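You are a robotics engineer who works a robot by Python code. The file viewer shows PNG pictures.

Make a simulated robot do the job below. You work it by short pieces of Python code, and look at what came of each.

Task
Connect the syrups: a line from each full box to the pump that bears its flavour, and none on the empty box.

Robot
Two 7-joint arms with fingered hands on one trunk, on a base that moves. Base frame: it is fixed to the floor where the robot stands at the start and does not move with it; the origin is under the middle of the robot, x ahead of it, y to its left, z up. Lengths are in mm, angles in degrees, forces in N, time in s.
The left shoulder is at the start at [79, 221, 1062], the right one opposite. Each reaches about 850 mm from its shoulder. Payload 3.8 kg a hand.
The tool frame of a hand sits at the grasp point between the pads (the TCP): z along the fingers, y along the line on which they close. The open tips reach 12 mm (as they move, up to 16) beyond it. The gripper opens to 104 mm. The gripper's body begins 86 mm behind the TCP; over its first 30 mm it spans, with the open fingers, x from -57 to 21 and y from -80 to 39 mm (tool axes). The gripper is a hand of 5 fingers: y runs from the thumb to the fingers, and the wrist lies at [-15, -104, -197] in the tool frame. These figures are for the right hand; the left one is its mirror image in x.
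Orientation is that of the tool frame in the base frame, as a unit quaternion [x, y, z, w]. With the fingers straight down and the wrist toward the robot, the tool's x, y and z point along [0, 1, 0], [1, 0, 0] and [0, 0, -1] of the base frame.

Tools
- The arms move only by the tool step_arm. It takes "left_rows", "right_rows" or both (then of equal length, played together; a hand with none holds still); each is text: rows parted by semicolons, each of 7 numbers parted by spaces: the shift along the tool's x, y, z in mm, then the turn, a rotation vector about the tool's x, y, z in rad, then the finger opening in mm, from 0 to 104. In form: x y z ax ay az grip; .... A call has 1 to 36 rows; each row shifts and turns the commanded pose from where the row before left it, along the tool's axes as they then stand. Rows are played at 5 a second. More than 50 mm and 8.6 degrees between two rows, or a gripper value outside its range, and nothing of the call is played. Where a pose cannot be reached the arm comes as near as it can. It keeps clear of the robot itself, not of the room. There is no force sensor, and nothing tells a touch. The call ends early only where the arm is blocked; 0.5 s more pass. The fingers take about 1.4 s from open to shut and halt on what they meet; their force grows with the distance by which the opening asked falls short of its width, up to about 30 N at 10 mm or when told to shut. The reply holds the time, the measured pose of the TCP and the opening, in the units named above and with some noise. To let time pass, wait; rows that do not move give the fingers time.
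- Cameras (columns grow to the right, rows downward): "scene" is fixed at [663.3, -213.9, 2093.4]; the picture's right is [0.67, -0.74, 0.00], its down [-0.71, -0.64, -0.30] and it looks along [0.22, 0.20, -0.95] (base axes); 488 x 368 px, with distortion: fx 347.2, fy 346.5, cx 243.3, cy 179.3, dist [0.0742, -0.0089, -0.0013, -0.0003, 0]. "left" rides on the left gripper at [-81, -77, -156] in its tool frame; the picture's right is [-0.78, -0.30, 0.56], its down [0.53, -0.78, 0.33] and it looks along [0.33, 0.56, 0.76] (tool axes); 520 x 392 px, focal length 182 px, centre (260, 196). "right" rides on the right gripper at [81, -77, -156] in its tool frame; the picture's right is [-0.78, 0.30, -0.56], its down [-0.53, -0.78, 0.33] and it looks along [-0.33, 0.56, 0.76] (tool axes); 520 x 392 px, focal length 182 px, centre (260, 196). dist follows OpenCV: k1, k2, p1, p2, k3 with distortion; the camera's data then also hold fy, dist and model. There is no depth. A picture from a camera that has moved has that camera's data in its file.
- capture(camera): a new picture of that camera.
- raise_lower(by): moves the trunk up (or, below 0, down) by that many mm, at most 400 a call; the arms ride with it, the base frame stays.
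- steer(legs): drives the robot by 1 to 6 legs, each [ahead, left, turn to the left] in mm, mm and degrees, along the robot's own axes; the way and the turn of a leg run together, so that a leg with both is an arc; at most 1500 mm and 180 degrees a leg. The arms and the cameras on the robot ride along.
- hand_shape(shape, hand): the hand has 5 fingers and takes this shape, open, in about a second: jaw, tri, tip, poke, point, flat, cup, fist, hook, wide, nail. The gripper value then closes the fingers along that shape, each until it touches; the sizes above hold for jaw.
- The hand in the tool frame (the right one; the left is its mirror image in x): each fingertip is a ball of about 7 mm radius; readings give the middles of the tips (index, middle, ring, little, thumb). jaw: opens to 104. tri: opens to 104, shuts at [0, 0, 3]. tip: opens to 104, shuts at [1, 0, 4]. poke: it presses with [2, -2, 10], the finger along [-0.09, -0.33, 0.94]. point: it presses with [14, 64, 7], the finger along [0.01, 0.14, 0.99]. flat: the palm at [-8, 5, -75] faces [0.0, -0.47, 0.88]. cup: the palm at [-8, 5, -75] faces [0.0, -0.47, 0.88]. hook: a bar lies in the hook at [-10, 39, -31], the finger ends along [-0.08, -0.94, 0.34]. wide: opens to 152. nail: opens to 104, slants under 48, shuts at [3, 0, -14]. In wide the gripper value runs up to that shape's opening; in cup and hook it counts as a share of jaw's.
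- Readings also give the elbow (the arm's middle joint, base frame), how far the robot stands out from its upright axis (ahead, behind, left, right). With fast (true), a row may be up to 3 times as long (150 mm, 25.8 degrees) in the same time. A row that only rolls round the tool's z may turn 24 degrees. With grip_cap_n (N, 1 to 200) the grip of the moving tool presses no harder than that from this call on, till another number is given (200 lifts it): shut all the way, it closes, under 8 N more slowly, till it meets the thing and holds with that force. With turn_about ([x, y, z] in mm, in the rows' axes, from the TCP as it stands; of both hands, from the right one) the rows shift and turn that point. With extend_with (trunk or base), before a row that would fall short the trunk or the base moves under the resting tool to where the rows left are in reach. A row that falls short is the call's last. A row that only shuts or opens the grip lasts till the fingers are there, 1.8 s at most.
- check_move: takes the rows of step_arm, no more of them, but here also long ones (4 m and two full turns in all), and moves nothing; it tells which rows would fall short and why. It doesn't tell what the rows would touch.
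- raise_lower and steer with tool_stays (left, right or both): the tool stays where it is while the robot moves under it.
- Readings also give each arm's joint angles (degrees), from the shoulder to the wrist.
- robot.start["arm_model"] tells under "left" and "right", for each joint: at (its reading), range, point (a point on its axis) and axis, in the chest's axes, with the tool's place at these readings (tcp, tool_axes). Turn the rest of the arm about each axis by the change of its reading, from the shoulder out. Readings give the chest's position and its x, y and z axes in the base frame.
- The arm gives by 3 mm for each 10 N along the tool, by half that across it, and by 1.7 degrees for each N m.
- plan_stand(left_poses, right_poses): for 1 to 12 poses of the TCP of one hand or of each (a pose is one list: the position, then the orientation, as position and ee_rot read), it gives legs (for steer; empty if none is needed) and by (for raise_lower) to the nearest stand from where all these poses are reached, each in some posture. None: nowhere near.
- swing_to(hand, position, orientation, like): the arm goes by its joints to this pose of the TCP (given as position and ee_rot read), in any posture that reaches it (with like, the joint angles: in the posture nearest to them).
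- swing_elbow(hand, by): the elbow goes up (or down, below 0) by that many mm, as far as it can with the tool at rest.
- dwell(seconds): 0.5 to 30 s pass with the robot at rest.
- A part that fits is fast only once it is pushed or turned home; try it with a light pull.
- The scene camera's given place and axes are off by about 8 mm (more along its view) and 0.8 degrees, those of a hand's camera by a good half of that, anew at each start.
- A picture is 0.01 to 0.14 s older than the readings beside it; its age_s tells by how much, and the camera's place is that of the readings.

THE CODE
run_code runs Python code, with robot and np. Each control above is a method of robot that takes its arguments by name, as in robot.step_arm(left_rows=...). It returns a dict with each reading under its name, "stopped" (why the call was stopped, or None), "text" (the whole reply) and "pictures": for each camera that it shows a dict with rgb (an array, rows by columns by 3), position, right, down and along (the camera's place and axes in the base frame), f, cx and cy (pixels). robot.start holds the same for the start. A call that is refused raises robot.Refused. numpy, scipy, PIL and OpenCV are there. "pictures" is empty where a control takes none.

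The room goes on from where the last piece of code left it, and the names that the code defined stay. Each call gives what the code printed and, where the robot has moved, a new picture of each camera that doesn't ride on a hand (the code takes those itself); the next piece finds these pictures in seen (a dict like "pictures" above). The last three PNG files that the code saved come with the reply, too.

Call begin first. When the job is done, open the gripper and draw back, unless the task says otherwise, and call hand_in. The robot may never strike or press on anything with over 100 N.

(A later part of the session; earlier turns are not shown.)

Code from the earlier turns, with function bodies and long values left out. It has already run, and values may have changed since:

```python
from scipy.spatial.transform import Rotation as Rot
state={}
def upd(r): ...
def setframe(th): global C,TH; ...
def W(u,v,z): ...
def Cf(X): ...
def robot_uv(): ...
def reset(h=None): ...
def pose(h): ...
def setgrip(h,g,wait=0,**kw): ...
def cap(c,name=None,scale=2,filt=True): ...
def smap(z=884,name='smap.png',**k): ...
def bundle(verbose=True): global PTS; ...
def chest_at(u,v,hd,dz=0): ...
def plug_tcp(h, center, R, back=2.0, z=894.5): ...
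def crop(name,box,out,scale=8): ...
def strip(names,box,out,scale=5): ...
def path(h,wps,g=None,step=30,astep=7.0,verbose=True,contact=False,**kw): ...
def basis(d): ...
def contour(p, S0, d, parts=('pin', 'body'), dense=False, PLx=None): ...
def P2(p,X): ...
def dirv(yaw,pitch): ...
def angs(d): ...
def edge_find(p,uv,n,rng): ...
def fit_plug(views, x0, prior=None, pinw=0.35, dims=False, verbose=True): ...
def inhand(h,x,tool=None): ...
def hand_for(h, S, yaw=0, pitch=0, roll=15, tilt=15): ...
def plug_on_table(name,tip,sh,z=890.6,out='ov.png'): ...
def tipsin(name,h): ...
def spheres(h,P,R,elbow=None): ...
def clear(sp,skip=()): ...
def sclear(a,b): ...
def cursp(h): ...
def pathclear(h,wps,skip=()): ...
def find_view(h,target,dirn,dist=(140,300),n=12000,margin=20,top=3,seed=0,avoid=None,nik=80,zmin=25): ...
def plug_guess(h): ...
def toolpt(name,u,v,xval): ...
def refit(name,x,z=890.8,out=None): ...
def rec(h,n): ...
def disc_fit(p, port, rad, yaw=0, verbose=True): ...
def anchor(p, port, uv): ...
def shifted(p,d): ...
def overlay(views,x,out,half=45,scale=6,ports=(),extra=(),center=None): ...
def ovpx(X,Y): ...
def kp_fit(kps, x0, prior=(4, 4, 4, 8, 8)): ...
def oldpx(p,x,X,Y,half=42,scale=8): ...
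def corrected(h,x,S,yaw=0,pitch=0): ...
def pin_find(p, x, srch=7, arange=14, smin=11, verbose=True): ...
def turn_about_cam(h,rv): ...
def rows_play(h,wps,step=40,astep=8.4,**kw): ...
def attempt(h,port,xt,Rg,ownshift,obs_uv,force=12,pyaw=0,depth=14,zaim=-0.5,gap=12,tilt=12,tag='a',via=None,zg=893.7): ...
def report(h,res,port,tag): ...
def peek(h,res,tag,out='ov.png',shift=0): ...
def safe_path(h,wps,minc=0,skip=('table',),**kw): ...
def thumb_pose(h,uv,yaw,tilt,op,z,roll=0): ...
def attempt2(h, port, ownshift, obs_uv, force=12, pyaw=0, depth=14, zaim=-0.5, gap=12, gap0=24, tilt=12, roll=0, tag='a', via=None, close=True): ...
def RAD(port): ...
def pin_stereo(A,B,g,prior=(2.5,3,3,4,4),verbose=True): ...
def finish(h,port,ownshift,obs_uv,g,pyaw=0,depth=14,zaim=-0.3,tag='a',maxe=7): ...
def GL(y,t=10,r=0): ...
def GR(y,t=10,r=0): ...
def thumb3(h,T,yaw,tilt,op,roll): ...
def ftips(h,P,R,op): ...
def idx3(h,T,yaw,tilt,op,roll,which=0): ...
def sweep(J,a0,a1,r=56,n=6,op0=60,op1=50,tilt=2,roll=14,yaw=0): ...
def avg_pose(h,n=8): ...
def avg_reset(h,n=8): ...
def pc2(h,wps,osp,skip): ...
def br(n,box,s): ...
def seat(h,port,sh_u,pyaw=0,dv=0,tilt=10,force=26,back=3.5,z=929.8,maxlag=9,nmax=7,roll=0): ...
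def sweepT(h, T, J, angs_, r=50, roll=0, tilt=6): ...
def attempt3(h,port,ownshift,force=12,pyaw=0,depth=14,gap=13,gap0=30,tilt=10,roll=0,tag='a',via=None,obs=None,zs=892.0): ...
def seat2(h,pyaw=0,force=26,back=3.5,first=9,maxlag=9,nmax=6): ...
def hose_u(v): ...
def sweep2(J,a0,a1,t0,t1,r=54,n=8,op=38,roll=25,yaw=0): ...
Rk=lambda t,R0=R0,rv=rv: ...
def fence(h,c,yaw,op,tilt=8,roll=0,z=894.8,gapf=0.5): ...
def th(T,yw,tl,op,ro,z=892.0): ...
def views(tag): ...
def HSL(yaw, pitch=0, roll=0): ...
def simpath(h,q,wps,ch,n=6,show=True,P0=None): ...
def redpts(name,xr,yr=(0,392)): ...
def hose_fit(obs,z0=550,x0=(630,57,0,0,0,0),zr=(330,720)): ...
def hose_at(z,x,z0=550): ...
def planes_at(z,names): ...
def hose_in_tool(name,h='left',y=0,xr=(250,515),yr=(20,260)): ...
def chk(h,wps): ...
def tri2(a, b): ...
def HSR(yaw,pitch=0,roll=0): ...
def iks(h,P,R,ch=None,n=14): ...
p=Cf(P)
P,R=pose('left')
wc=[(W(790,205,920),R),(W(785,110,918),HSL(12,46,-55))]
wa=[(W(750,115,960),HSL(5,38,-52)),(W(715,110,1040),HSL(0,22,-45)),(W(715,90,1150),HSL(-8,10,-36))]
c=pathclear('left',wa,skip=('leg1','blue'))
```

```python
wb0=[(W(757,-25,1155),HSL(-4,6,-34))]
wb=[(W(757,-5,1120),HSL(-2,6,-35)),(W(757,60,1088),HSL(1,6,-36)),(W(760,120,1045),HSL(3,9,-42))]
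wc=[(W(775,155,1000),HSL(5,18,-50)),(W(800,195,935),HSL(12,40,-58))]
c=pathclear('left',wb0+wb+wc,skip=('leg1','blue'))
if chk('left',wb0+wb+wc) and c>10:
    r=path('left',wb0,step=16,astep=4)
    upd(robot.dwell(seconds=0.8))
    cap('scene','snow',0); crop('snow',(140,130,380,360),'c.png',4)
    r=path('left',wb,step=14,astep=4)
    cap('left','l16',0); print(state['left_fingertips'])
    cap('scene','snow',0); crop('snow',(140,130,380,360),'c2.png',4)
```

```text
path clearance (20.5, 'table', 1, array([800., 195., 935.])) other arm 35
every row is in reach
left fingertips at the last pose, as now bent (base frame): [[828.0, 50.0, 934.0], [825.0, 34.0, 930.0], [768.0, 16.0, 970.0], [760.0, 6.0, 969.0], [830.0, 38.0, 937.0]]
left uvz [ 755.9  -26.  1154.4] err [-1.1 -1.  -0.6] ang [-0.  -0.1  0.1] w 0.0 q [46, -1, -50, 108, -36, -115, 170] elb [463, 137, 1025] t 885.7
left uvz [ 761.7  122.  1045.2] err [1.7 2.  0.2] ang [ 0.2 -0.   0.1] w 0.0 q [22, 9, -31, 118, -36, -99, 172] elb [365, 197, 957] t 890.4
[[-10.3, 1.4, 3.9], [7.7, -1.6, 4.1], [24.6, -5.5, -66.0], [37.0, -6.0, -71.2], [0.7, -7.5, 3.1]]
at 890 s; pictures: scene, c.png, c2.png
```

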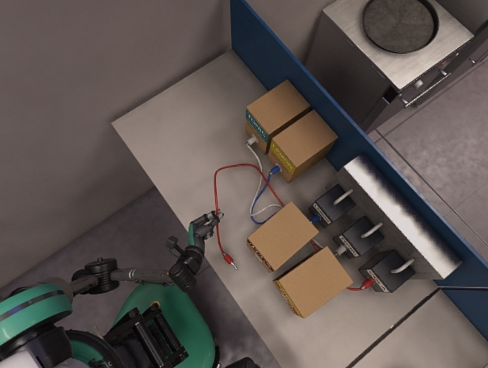

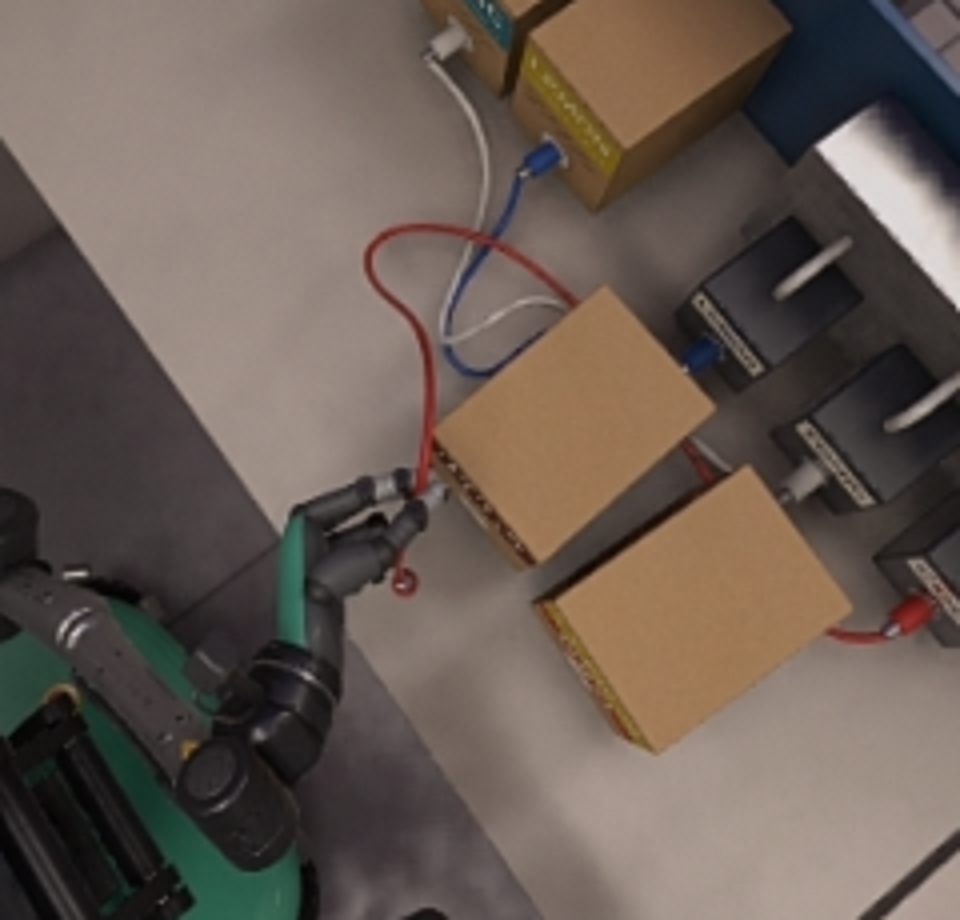

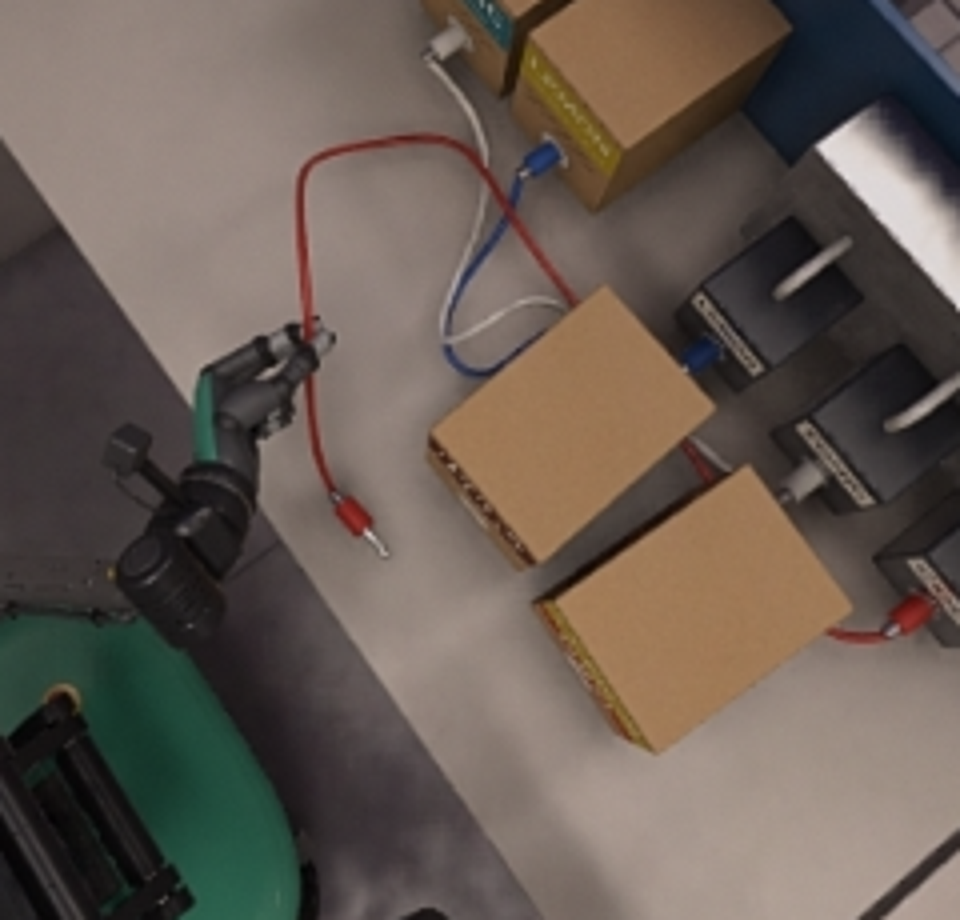

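```python
wc=[(W(778,158,1000),HSL(5,18,-50)),(W(805,198,935),HSL(12,42,-57)),(W(818,208,920),HSL(14,50,-55))]
c=pathclear('left',wc,skip=('leg1','blue'))
if chk('left',wc) and c>8:
    r=path('left',wc,step=12,astep=4)
    upd(robot.dwell(seconds=0.6))
    cap('left','l16'); print(state['left_fingertips'])
    smap(z=886,name='m1.png',ur=(600,1100),vr=(-300,500),s=1.3)
    print(np.round(C.T@pose('left')[1],2).tolist())
```

```text
path clearance (13.7, 'table', 1, array([818., 208., 920.])) other arm 160
every row is in reach
left fingertips at the last pose, as now bent (base frame): [[849.0, 59.0, 919.0], [845.0, 42.0, 915.0], [795.0, 24.0, 964.0], [788.0, 13.0, 964.0], [850.0, 46.0, 921.0]]
left uvz [819.6 207.1 917.5] err [ 1.6 -0.9 -2.5] ang [-0.3 -0.2 -0.1] w 0.0 q [43, 1, -8, 74, -17, -112, 166] elb [459, 166, 1017] t 893.9
[[-10.3, 1.4, 3.9], [7.5, -1.8, 2.5], [24.6, -5.5, -66.0], [37.0, -6.0, -71.2], [0.7, -7.5, 3.1]]
[[-0.23, -0.75, 0.63], [-0.9, 0.4, 0.15], [-0.37, -0.53, -0.77]]
at 895 s; pictures: scene, l16.png, m1.png
```

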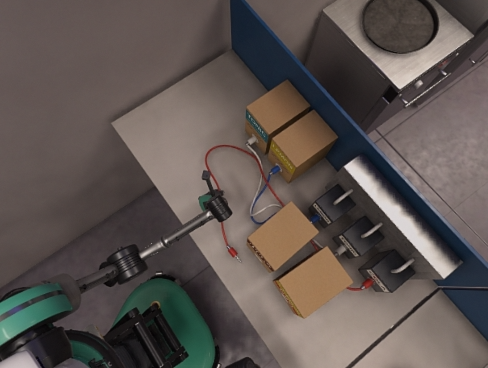

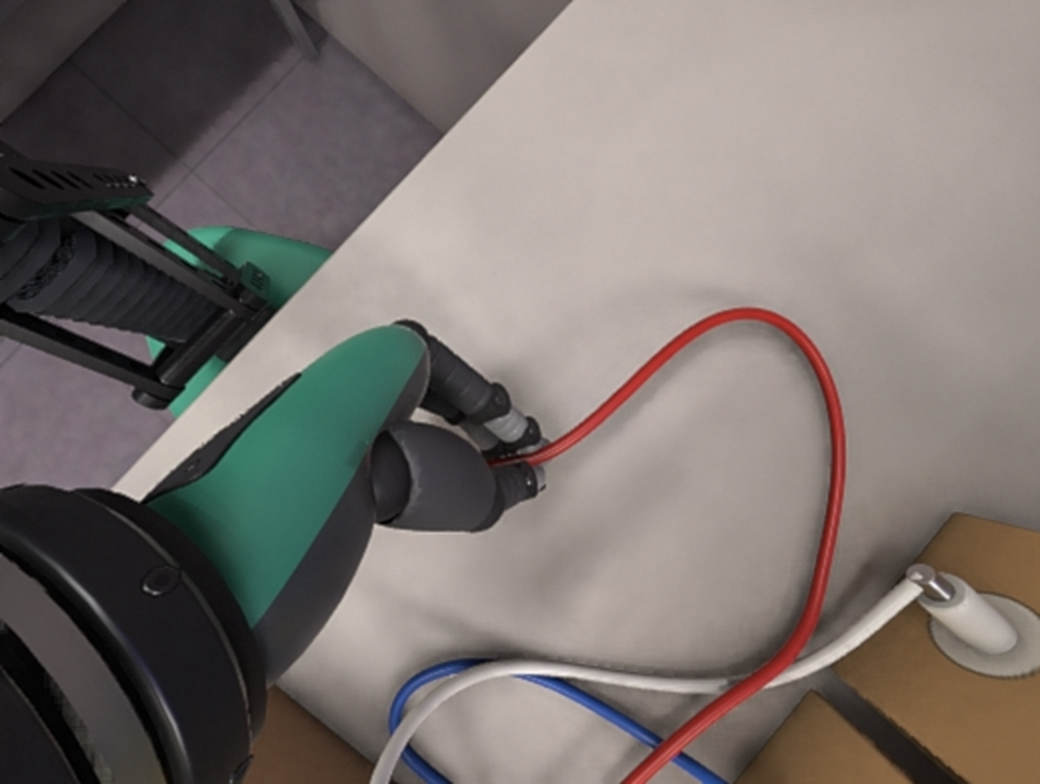

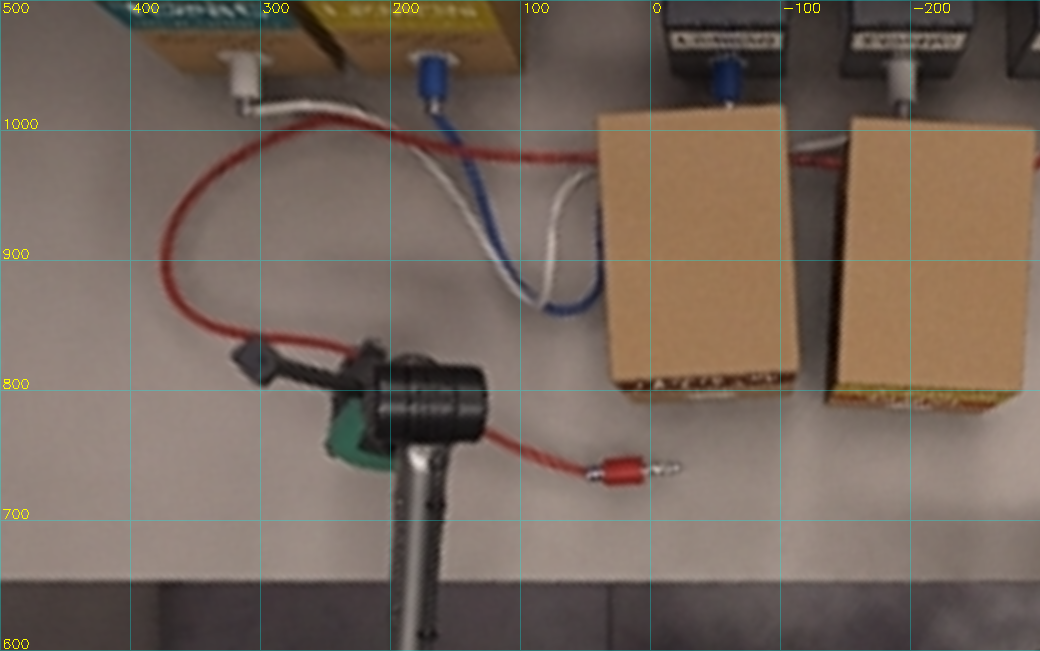

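```python
P,R=pose('left')
Rn=HSL(14,54,-55)
ft=P+np.array([0,0,-12.0])
rows=[]
wps=[]
for g in (20,40,60,80,100):
    f=g/100
    Rk=HSL(14,50+5*f,-55)
    wps.append((P+np.array([0,0,-13.0*f])-Rk[:,1]*(g/2+6),Rk,g))
print([Cf(w[0]).round().tolist() for w in wps])
print(chk('left',wps))
```

```text
[[831.0, 201.0, 924.0], [839.0, 197.0, 927.0], [847.0, 193.0, 929.0], [855.0, 189.0, 931.0], [863.0, 186.0, 932.0]]
every row is in reach
left fingertips at the last pose, as now bent (base frame): [[888.0, 29.0, 932.0], [883.0, 12.0, 929.0], [838.0, -6.0, 981.0], [831.0, -17.0, 982.0], [890.0, 16.0, 934.0]]
True
at 895 s; pictures: scene
```

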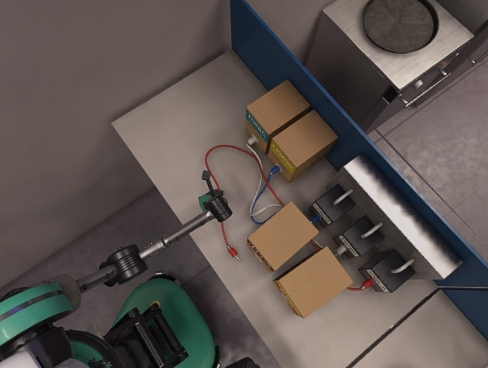

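```python
r=path('left',wps,step=5,astep=4)
upd(robot.dwell(seconds=1.0))
cap('left','l16'); print(state['left_fingertips'])
smap(z=886,name='m1.png',ur=(600,1100),vr=(-300,500),s=1.3)
```

```text
left uvz [865.  184.5 932.9] err [ 2.  -1.   0.8] ang [0.1 0.  0.1] w 97.9 q [61, -2, -9, 47, -14, -108, 169] elb [511, 152, 1093] t 897.2
[[-9.6, 56.6, 2.3], [9.5, 57.0, 4.6], [25.2, -8.1, -56.4], [37.1, -9.1, -62.8], [0.5, -58.1, 1.9]]
at 898 s; pictures: scene, l16.png, m1.png
```

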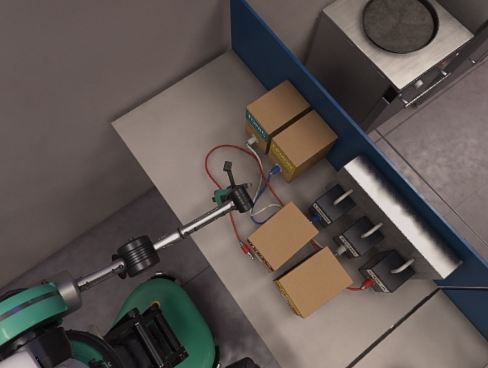

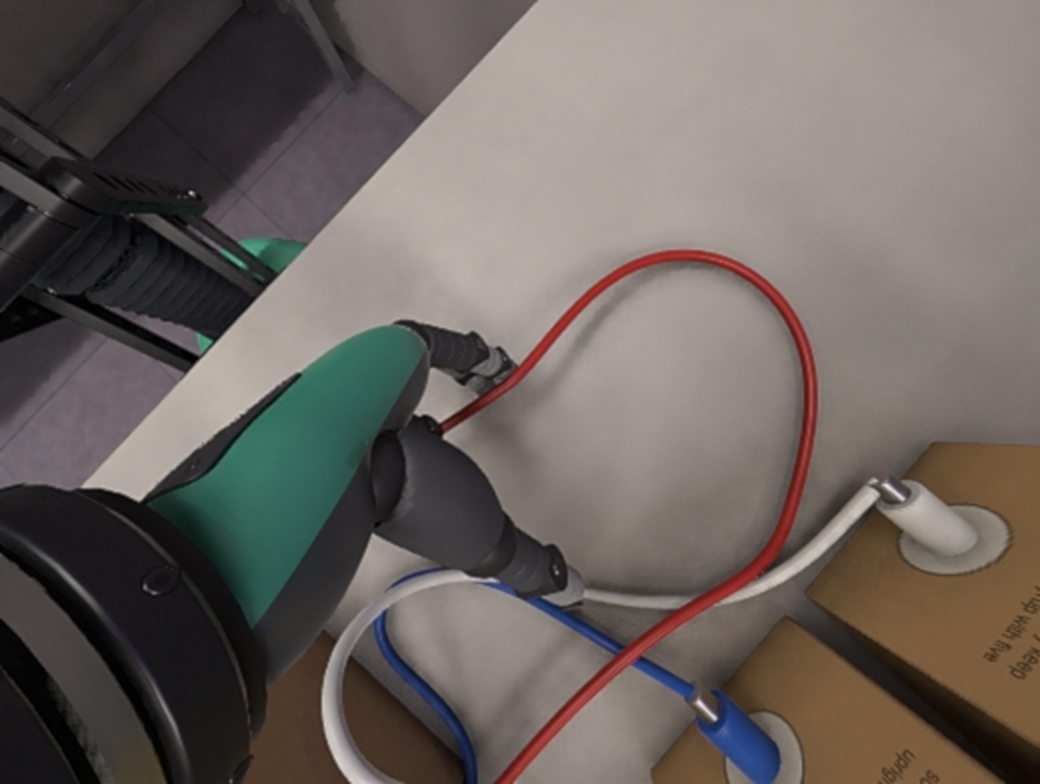

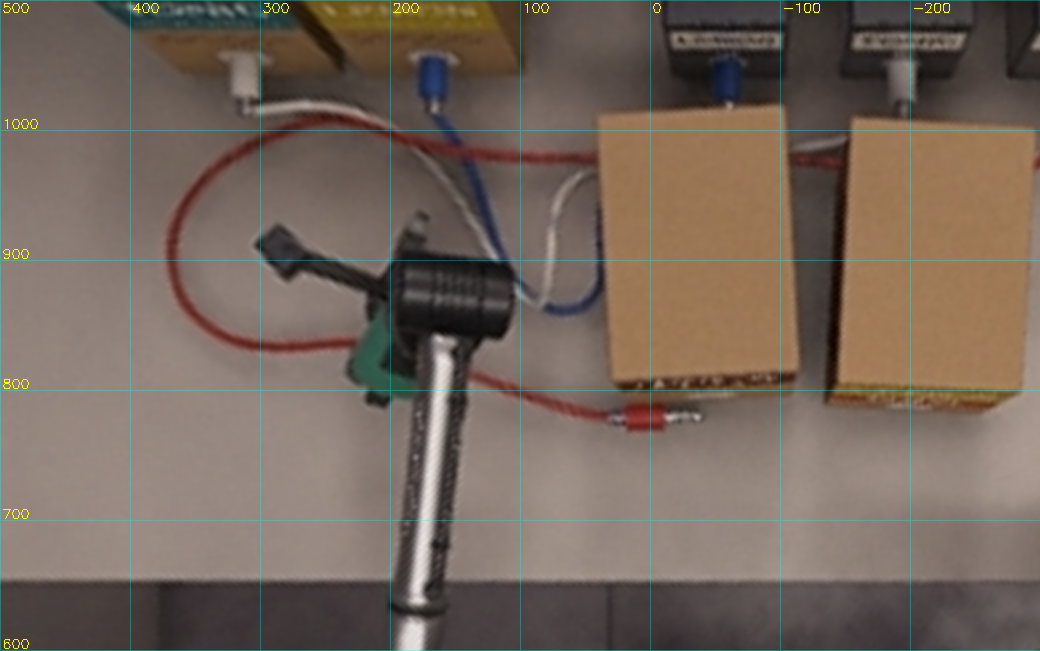

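```python
P,R=pose('left'); p=Cf(P)
r=path('left',[(W(p[0]-25,p[1]+4,p[2]-3),R)],step=8)
upd(robot.dwell(seconds=0.6))
cap('left','l16')
smap(z=886,name='m1.png',ur=(600,1100),vr=(-300,500),s=1.3)
```

```text
left uvz [839.7 188.6 930.4] err [ 1.  -0.5  1. ] ang [0.1 0.  0. ] w 97.2 q [54, 0, -11, 60, -13, -113, 168] elb [493, 162, 1059] t 899.5
at 900 s; pictures: scene, l16.png, m1.png
```

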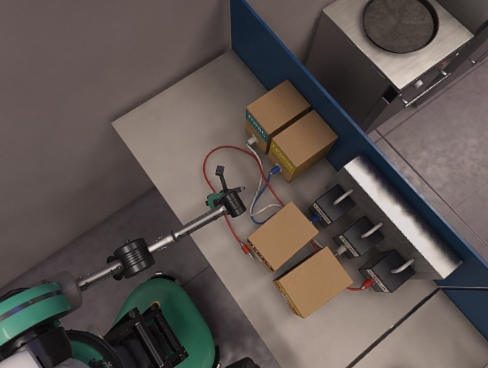

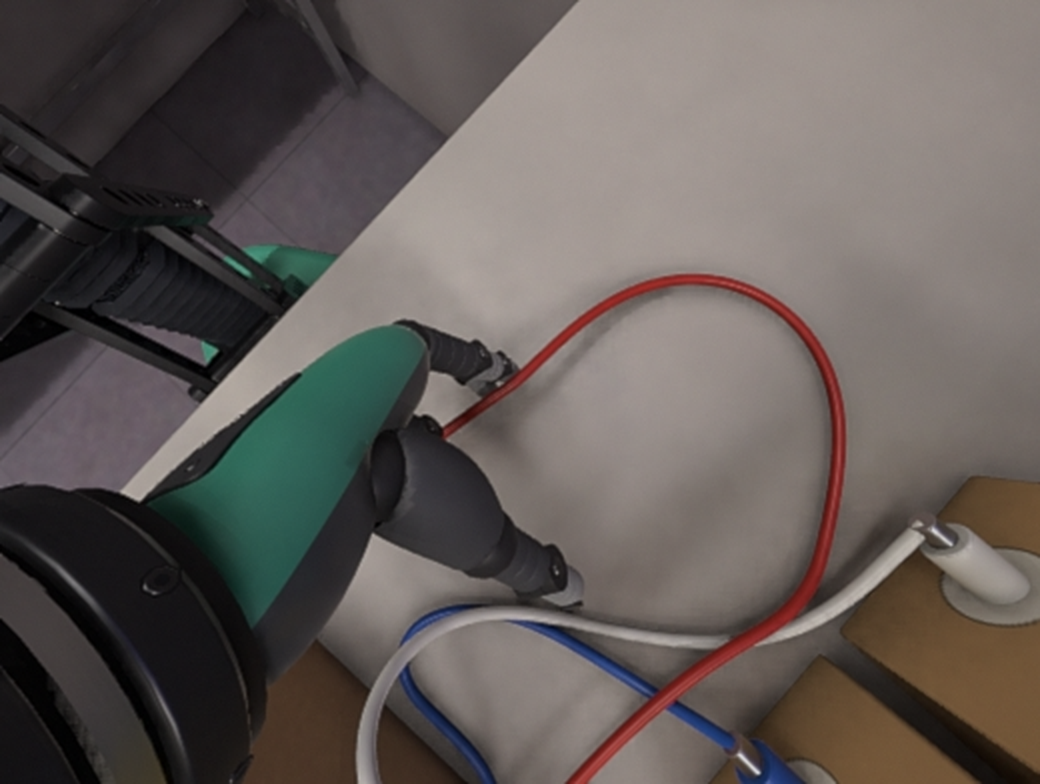

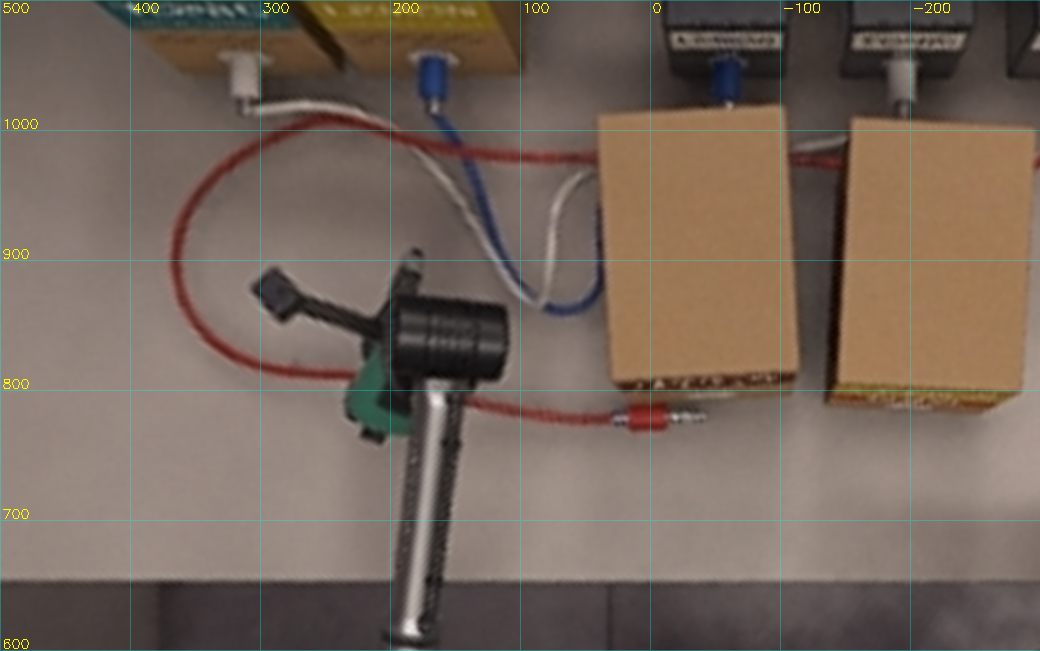

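```python
P,R=pose('left'); p=Cf(P)
wc=[(W(p[0]-25,p[1]+4,p[2]-2),R)]
if chk('left',wc):
    r=path('left',wc,step=8)
    upd(robot.dwell(seconds=0.6))
    cap('left','l16'); crop('l16',(190,140,330,240),'c.png',7)
    smap(z=886,name='m1.png',ur=(600,1100),vr=(-300,500),s=1.3)
```

```text
every row is in reach
left fingertips at the last pose, as now bent (base frame): [[801.0, 76.0, 902.0], [794.0, 60.0, 895.0], [799.0, 10.0, 969.0], [791.0, 0.0, 971.0], [878.0, 6.0, 954.0]]
left uvz [812.8 192.7 927.5] err [-1.2 -0.3 -0.2] ang [ 0.   0.1 -0.1] w 97.1 q [46, -5, -3, 70, -25, -115, 161] elb [467, 140, 1030] t 901.3
at 902 s; pictures: scene, l16.png, c.png, m1.png
```

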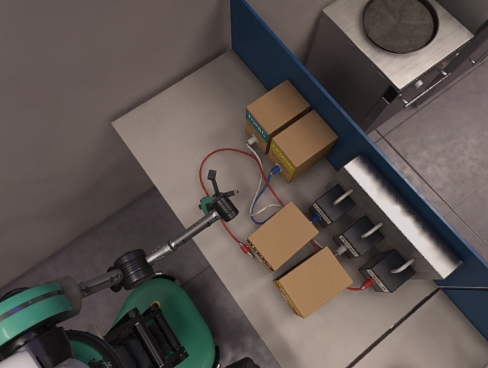

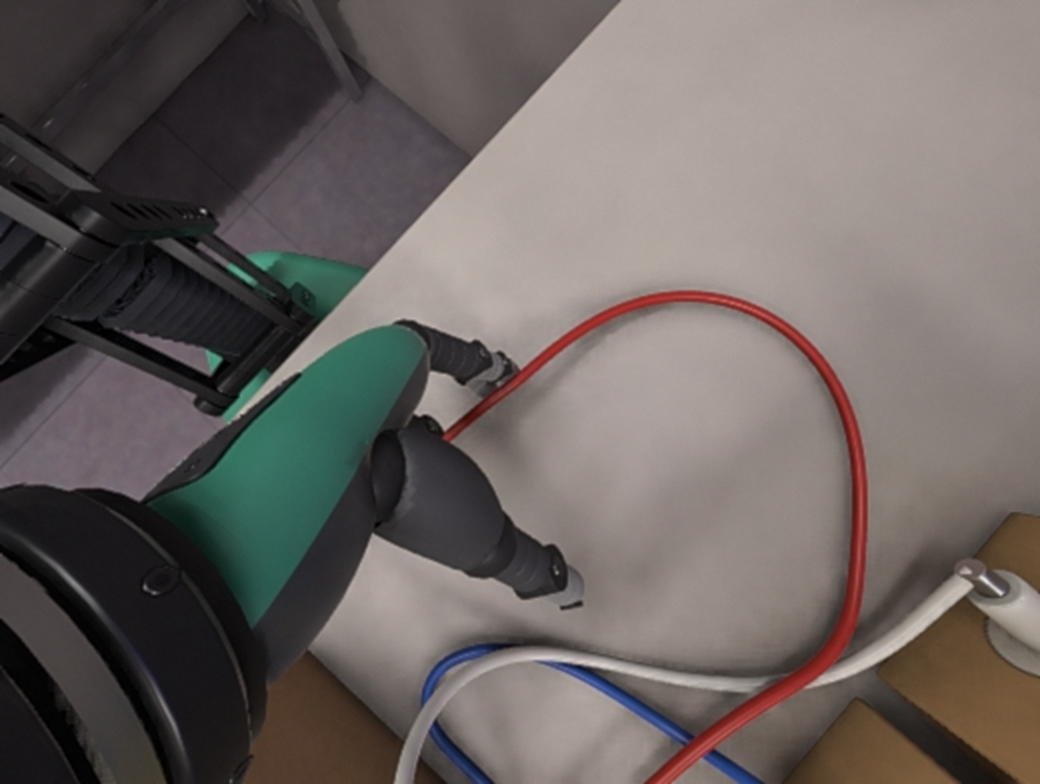

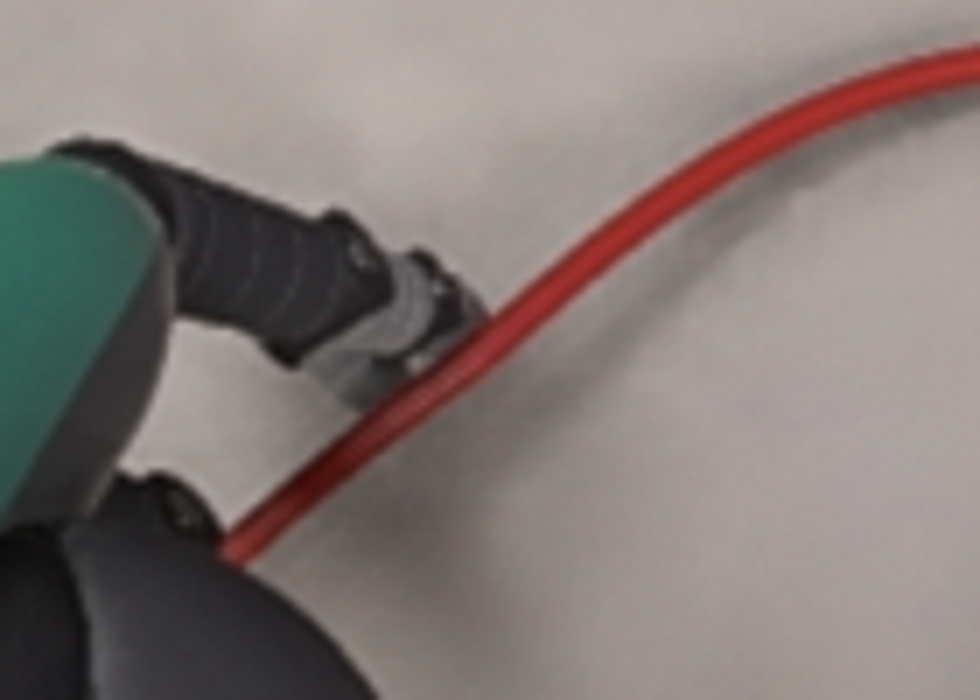

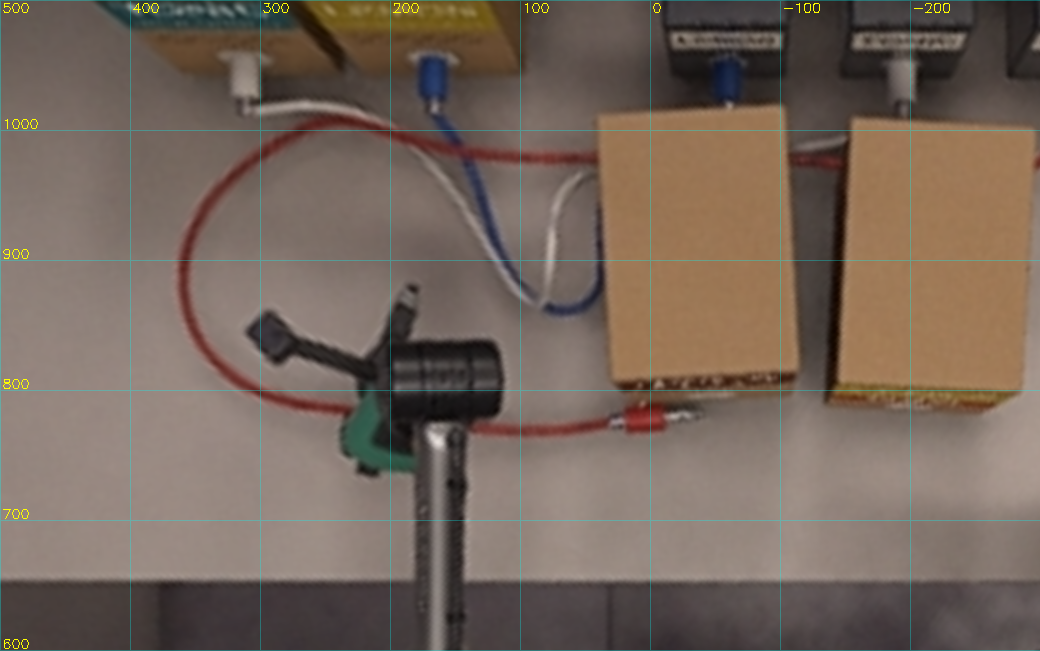

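```python
P,R=pose('left'); p=Cf(P)
wc=[(W(p[0]-8,p[1]+45,p[2]-2),R)]
if chk('left',wc):
    r=path('left',wc,step=8)
    upd(robot.dwell(seconds=0.6))
    cap('left','l16'); crop('l16',(190,140,330,240),'c.png',7)
    smap(z=886,name='m1.png',ur=(600,1100),vr=(-300,500),s=1.3)
```

```text
every row is in reach
left fingertips at the last pose, as now bent (base frame): [[802.0, 120.0, 899.0], [795.0, 106.0, 893.0], [799.0, 56.0, 967.0], [792.0, 46.0, 969.0], [878.0, 52.0, 951.0]]
left uvz [806.8 238.8 924.7] err [ 1.1  0.9 -0.9] ang [0.1 0.1 0.1] w 95.8 q [44, -1, 0, 74, -24, -115, 157] elb [465, 159, 1023] t 903.4
at 905 s; pictures: scene, l16.png, c.png, m1.png
```

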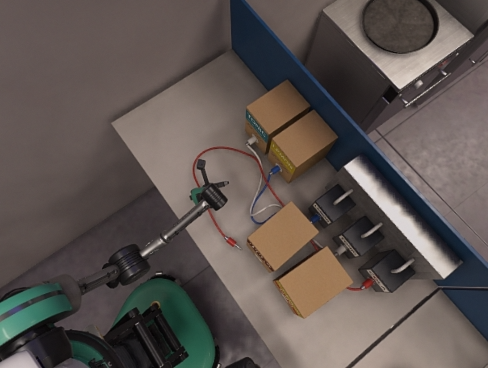

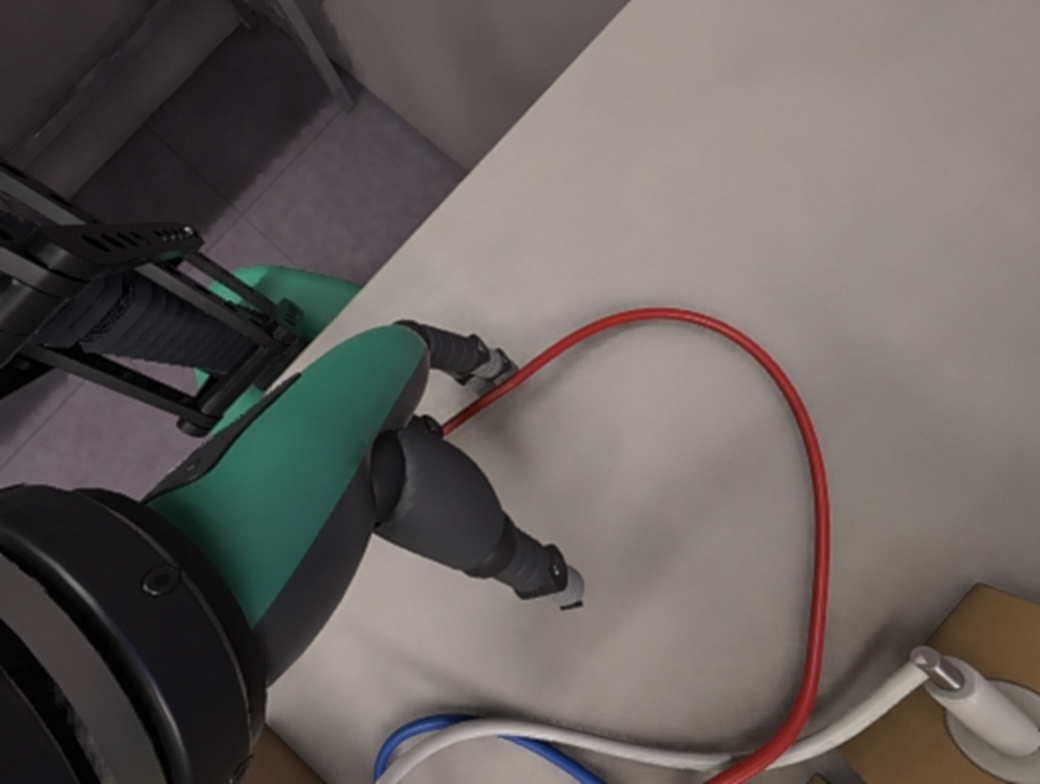

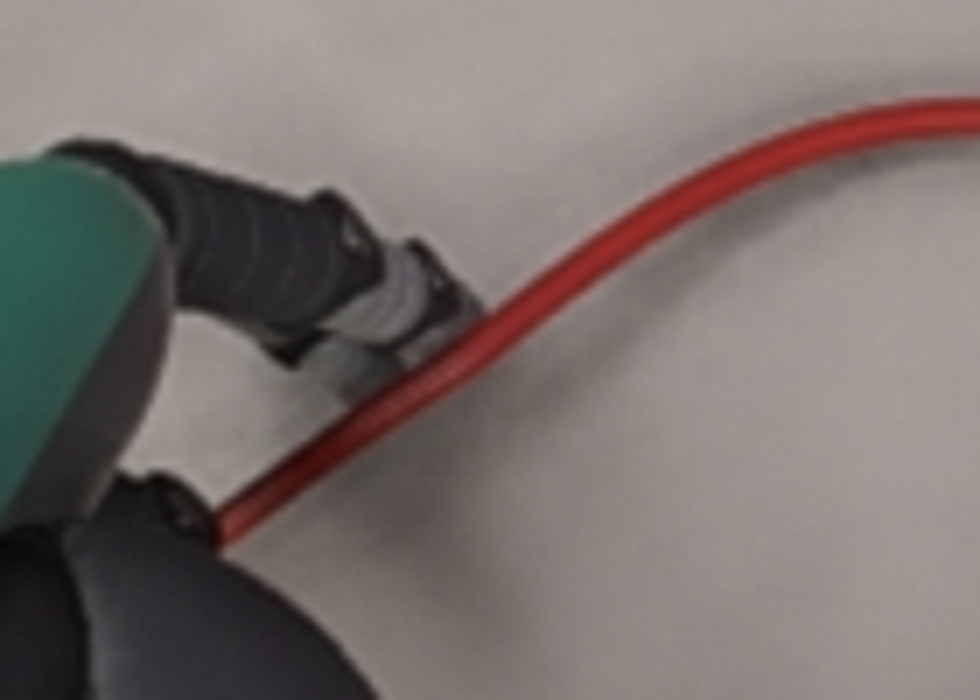

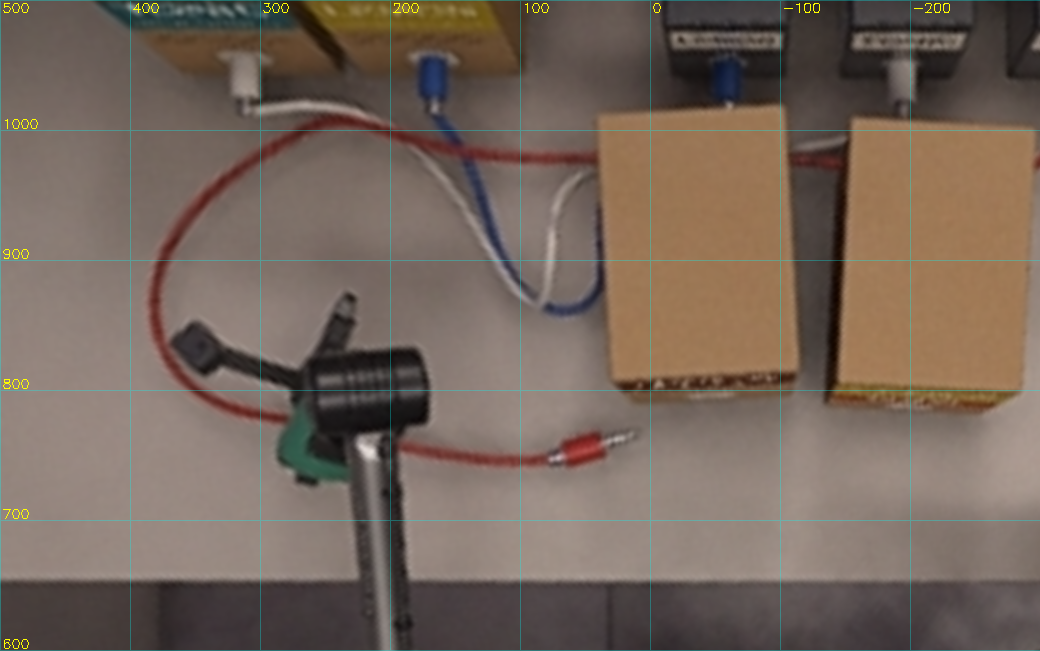

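```python
P0,R0=pose('left')
r=upd(robot.raise_lower(by=120,tool_stays='left')); print(r.get('stopped'),state['chest position'],state['left_joint angles'],Cf(state['left_elbow']))
reset(); avg_reset('left',4)
P,R=pose('left'); print(Cf(P-P0),Cf(pose('right')[0]))
tp=np.array(state['left_fingertips']); piv=P+R@tp[1]; print('tips z',[round(float((P+R@t)[2]),1) for t in tp])
def rot_about(P,R,piv,axis,deg):
    Q=Rot.from_rotvec(np.radians(deg)*(C@np.array(axis,float))).as_matrix(); return piv+Q@(P-piv),Q@R
for a in (15,25,30):
    P1,R1=rot_about(P,R,piv,(0,1,0),a); print(a,Cf(P1),[round(float((P1+R1@t)[2]),1) for t in tp],chk('left',[(P1,R1)]))
```

```text
None [179.1, -86.0, 1347.7] [40.9, -1.2, 0.3, 51.8, -21.6, -94.4, 165.2] [ 447.5  159.5 1145.1]
left avg - est [0. 0. 0.] [ 0. -0.  0.] t 907.1
[ 0.2  0.4 -1.4] [ 669.2 -400.8 1159.9]
tips z [898.6, 890.6, 965.8, 967.6, 949.4]
left hand would fall short: row 1 (row 1: the arm is stretched; short by 6.0 mm and 6.0 degrees; the last pose is in reach with the trunk moved by -50.0 mm; with extend_with the robot looks for a place from which the rows are in reach)
left fingertips at the last pose, as now bent (base frame): [[811.0, 115.0, 896.0], [796.0, 106.0, 892.0], [819.0, 52.0, 960.0], [812.0, 42.0, 963.0], [891.0, 50.0, 924.0]]
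15 [813.3 238.5 911.3] [895.0, 890.6, 959.7, 962.9, 923.6] False
left hand would fall short: row 1 (row 1: the arm is stretched; short by 15.0 mm and 15.0 degrees; the last pose is in reach with the trunk moved by -150.0 mm; with extend_with the robot looks for a place from which the rows are in reach)
left fingertips at the last pose, as now bent (base frame): [[812.0, 115.0, 894.0], [796.0, 106.0, 892.0], [830.0, 50.0, 953.0], [824.0, 40.0, 957.0], [895.0, 49.0, 906.0]]
25 [816.1 238.5 901.9] [892.5, 890.6, 952.9, 957.0, 905.0] False
left hand would fall short: row 1 (row 1: the arm is stretched; short by 20.0 mm and 20.0 degrees; the last pose is in reach with the trunk moved by -200.0 mm; with extend_with the robot looks for a place from which the rows are in reach)
left fingertips at the last pose, as now bent (base frame): [[812.0, 114.0, 892.0], [796.0, 106.0, 892.0], [835.0, 49.0, 949.0], [829.0, 39.0, 953.0], [896.0, 49.0, 896.0]]
30 [816.8 238.5 897.1] [891.2, 890.6, 948.8, 953.3, 895.5] False
at 907 s; pictures: scene
```

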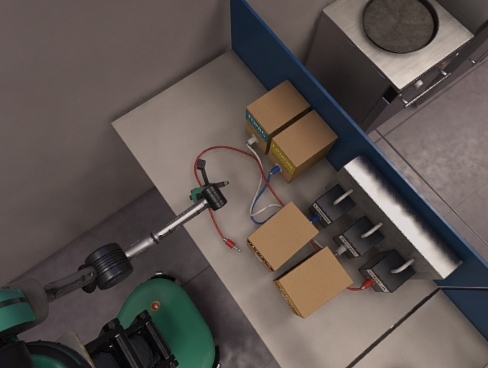

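```python
P,R=pose('left')
path('left',[(P+np.array([0,0,6.]),R)],step=6)
P0,R0=pose('left')
r=upd(robot.steer(legs=[[100,0,0]],tool_stays='left')); print(r.get('stopped'),robot_uv(),state['left_joint angles'],Cf(state['left_elbow']))
upd(robot.dwell(seconds=0.5)); reset(); avg_reset('left',4)
P,R=pose('left'); print(Cf(P-P0),Cf(pose('right')[0]))
tp=np.array(state['left_fingertips']); piv=P+R@tp[1]; print('tips z',[round(float((P+R@t)[2]),1) for t in tp])
for a in (15,25,30):
    P1,R1=rot_about(P,R,piv,(0,1,0),a); print(a,Cf(P1),[round(float((P1+R1@t)[2]),1) for t in tp],chk('left',[(P1,R1)]))
smap(z=886,name='m1.png',ur=(600,1100),vr=(-300,500),s=1.3)
```

```text
left uvz [806.2 238.9 929.8] err [ 0.1  0.4 -0.3] ang [-0.  0. -0.] w 94.5 q [41, -1, 0, 53, -22, -96, 165] elb [448, 159, 1145] t 907.9
None [319.  -52.   -0.6] [18.1, -1.2, -0.5, 86.9, -22.3, -106.0, 160.7] [ 447.7  162.7 1082.7]
left avg - est [0. 0. 0.] [-0. -0.  0.] t 911.7
[-1.5 -0.2 -0.1] [ 768.8 -400.5 1160.3]
tips z [905.8, 896.4, 971.6, 973.4, 955.0]
every row is in reach
left fingertips at the last pose, as now bent (base frame): [[811.0, 116.0, 902.0], [794.0, 107.0, 897.0], [817.0, 53.0, 965.0], [810.0, 43.0, 968.0], [888.0, 51.0, 929.0]]
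15 [811.8 238.3 917.1] [902.0, 896.4, 965.5, 968.7, 929.2] True
every row is in reach
left fingertips at the last pose, as now bent (base frame): [[812.0, 115.0, 899.0], [794.0, 107.0, 897.0], [828.0, 51.0, 958.0], [822.0, 41.0, 962.0], [892.0, 51.0, 911.0]]
25 [814.6 238.3 907.7] [899.3, 896.4, 958.7, 962.8, 910.7] True
every row is in reach
left fingertips at the last pose, as now bent (base frame): [[812.0, 115.0, 898.0], [794.0, 107.0, 897.0], [833.0, 50.0, 954.0], [828.0, 40.0, 959.0], [893.0, 50.0, 901.0]]
30 [815.3 238.3 902.9] [897.8, 896.4, 954.6, 959.1, 901.2] True
at 912 s; pictures: scene, m1.png
```

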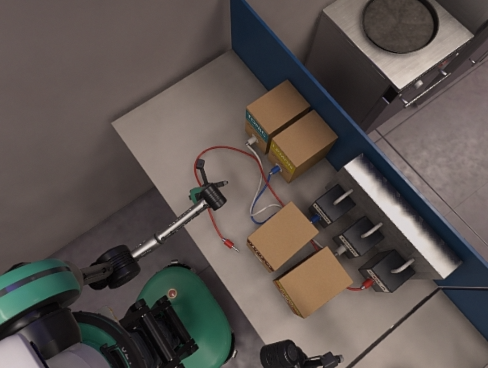

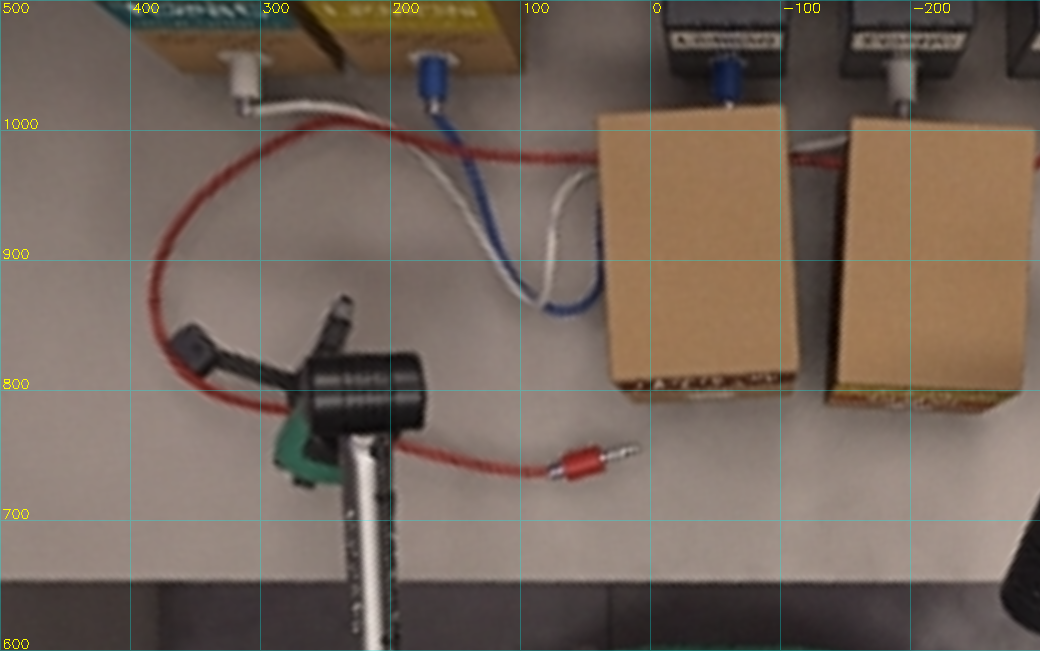

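```python
P,R=pose('left')
wc=[]
for a in (10,20,30):
    P1,R1=rot_about(P,R,piv,(0,1,0),a); wc.append((P1+W(10*a/30,0,-4.5*a/30),R1))
c=pathclear('left',wc,skip=('leg1','blue','table'))
if c>20:
    r=path('left',wc,step=8,astep=3.5)
    upd(robot.dwell(seconds=1.0))
    cap('left','l16'); crop('l16',(190,140,330,240),'c.png',7)
    smap(z=886,name='m1.png',ur=(600,1100),vr=(-300,500),s=1.3)
```

```text
path clearance (79.7, 'cola', 7, array([825., 238., 898.])) other arm 328
left uvz [825.3 238.9 898.9] err [-0.   0.5  0.6] ang [ 0.2 -1.1  0.3] w 94.5 q [58, -1, 1, 15, -22, -104, 162] elb [594, 161, 1219] t 914.2
at 915 s; pictures: scene, l16.png, c.png, m1.png
```

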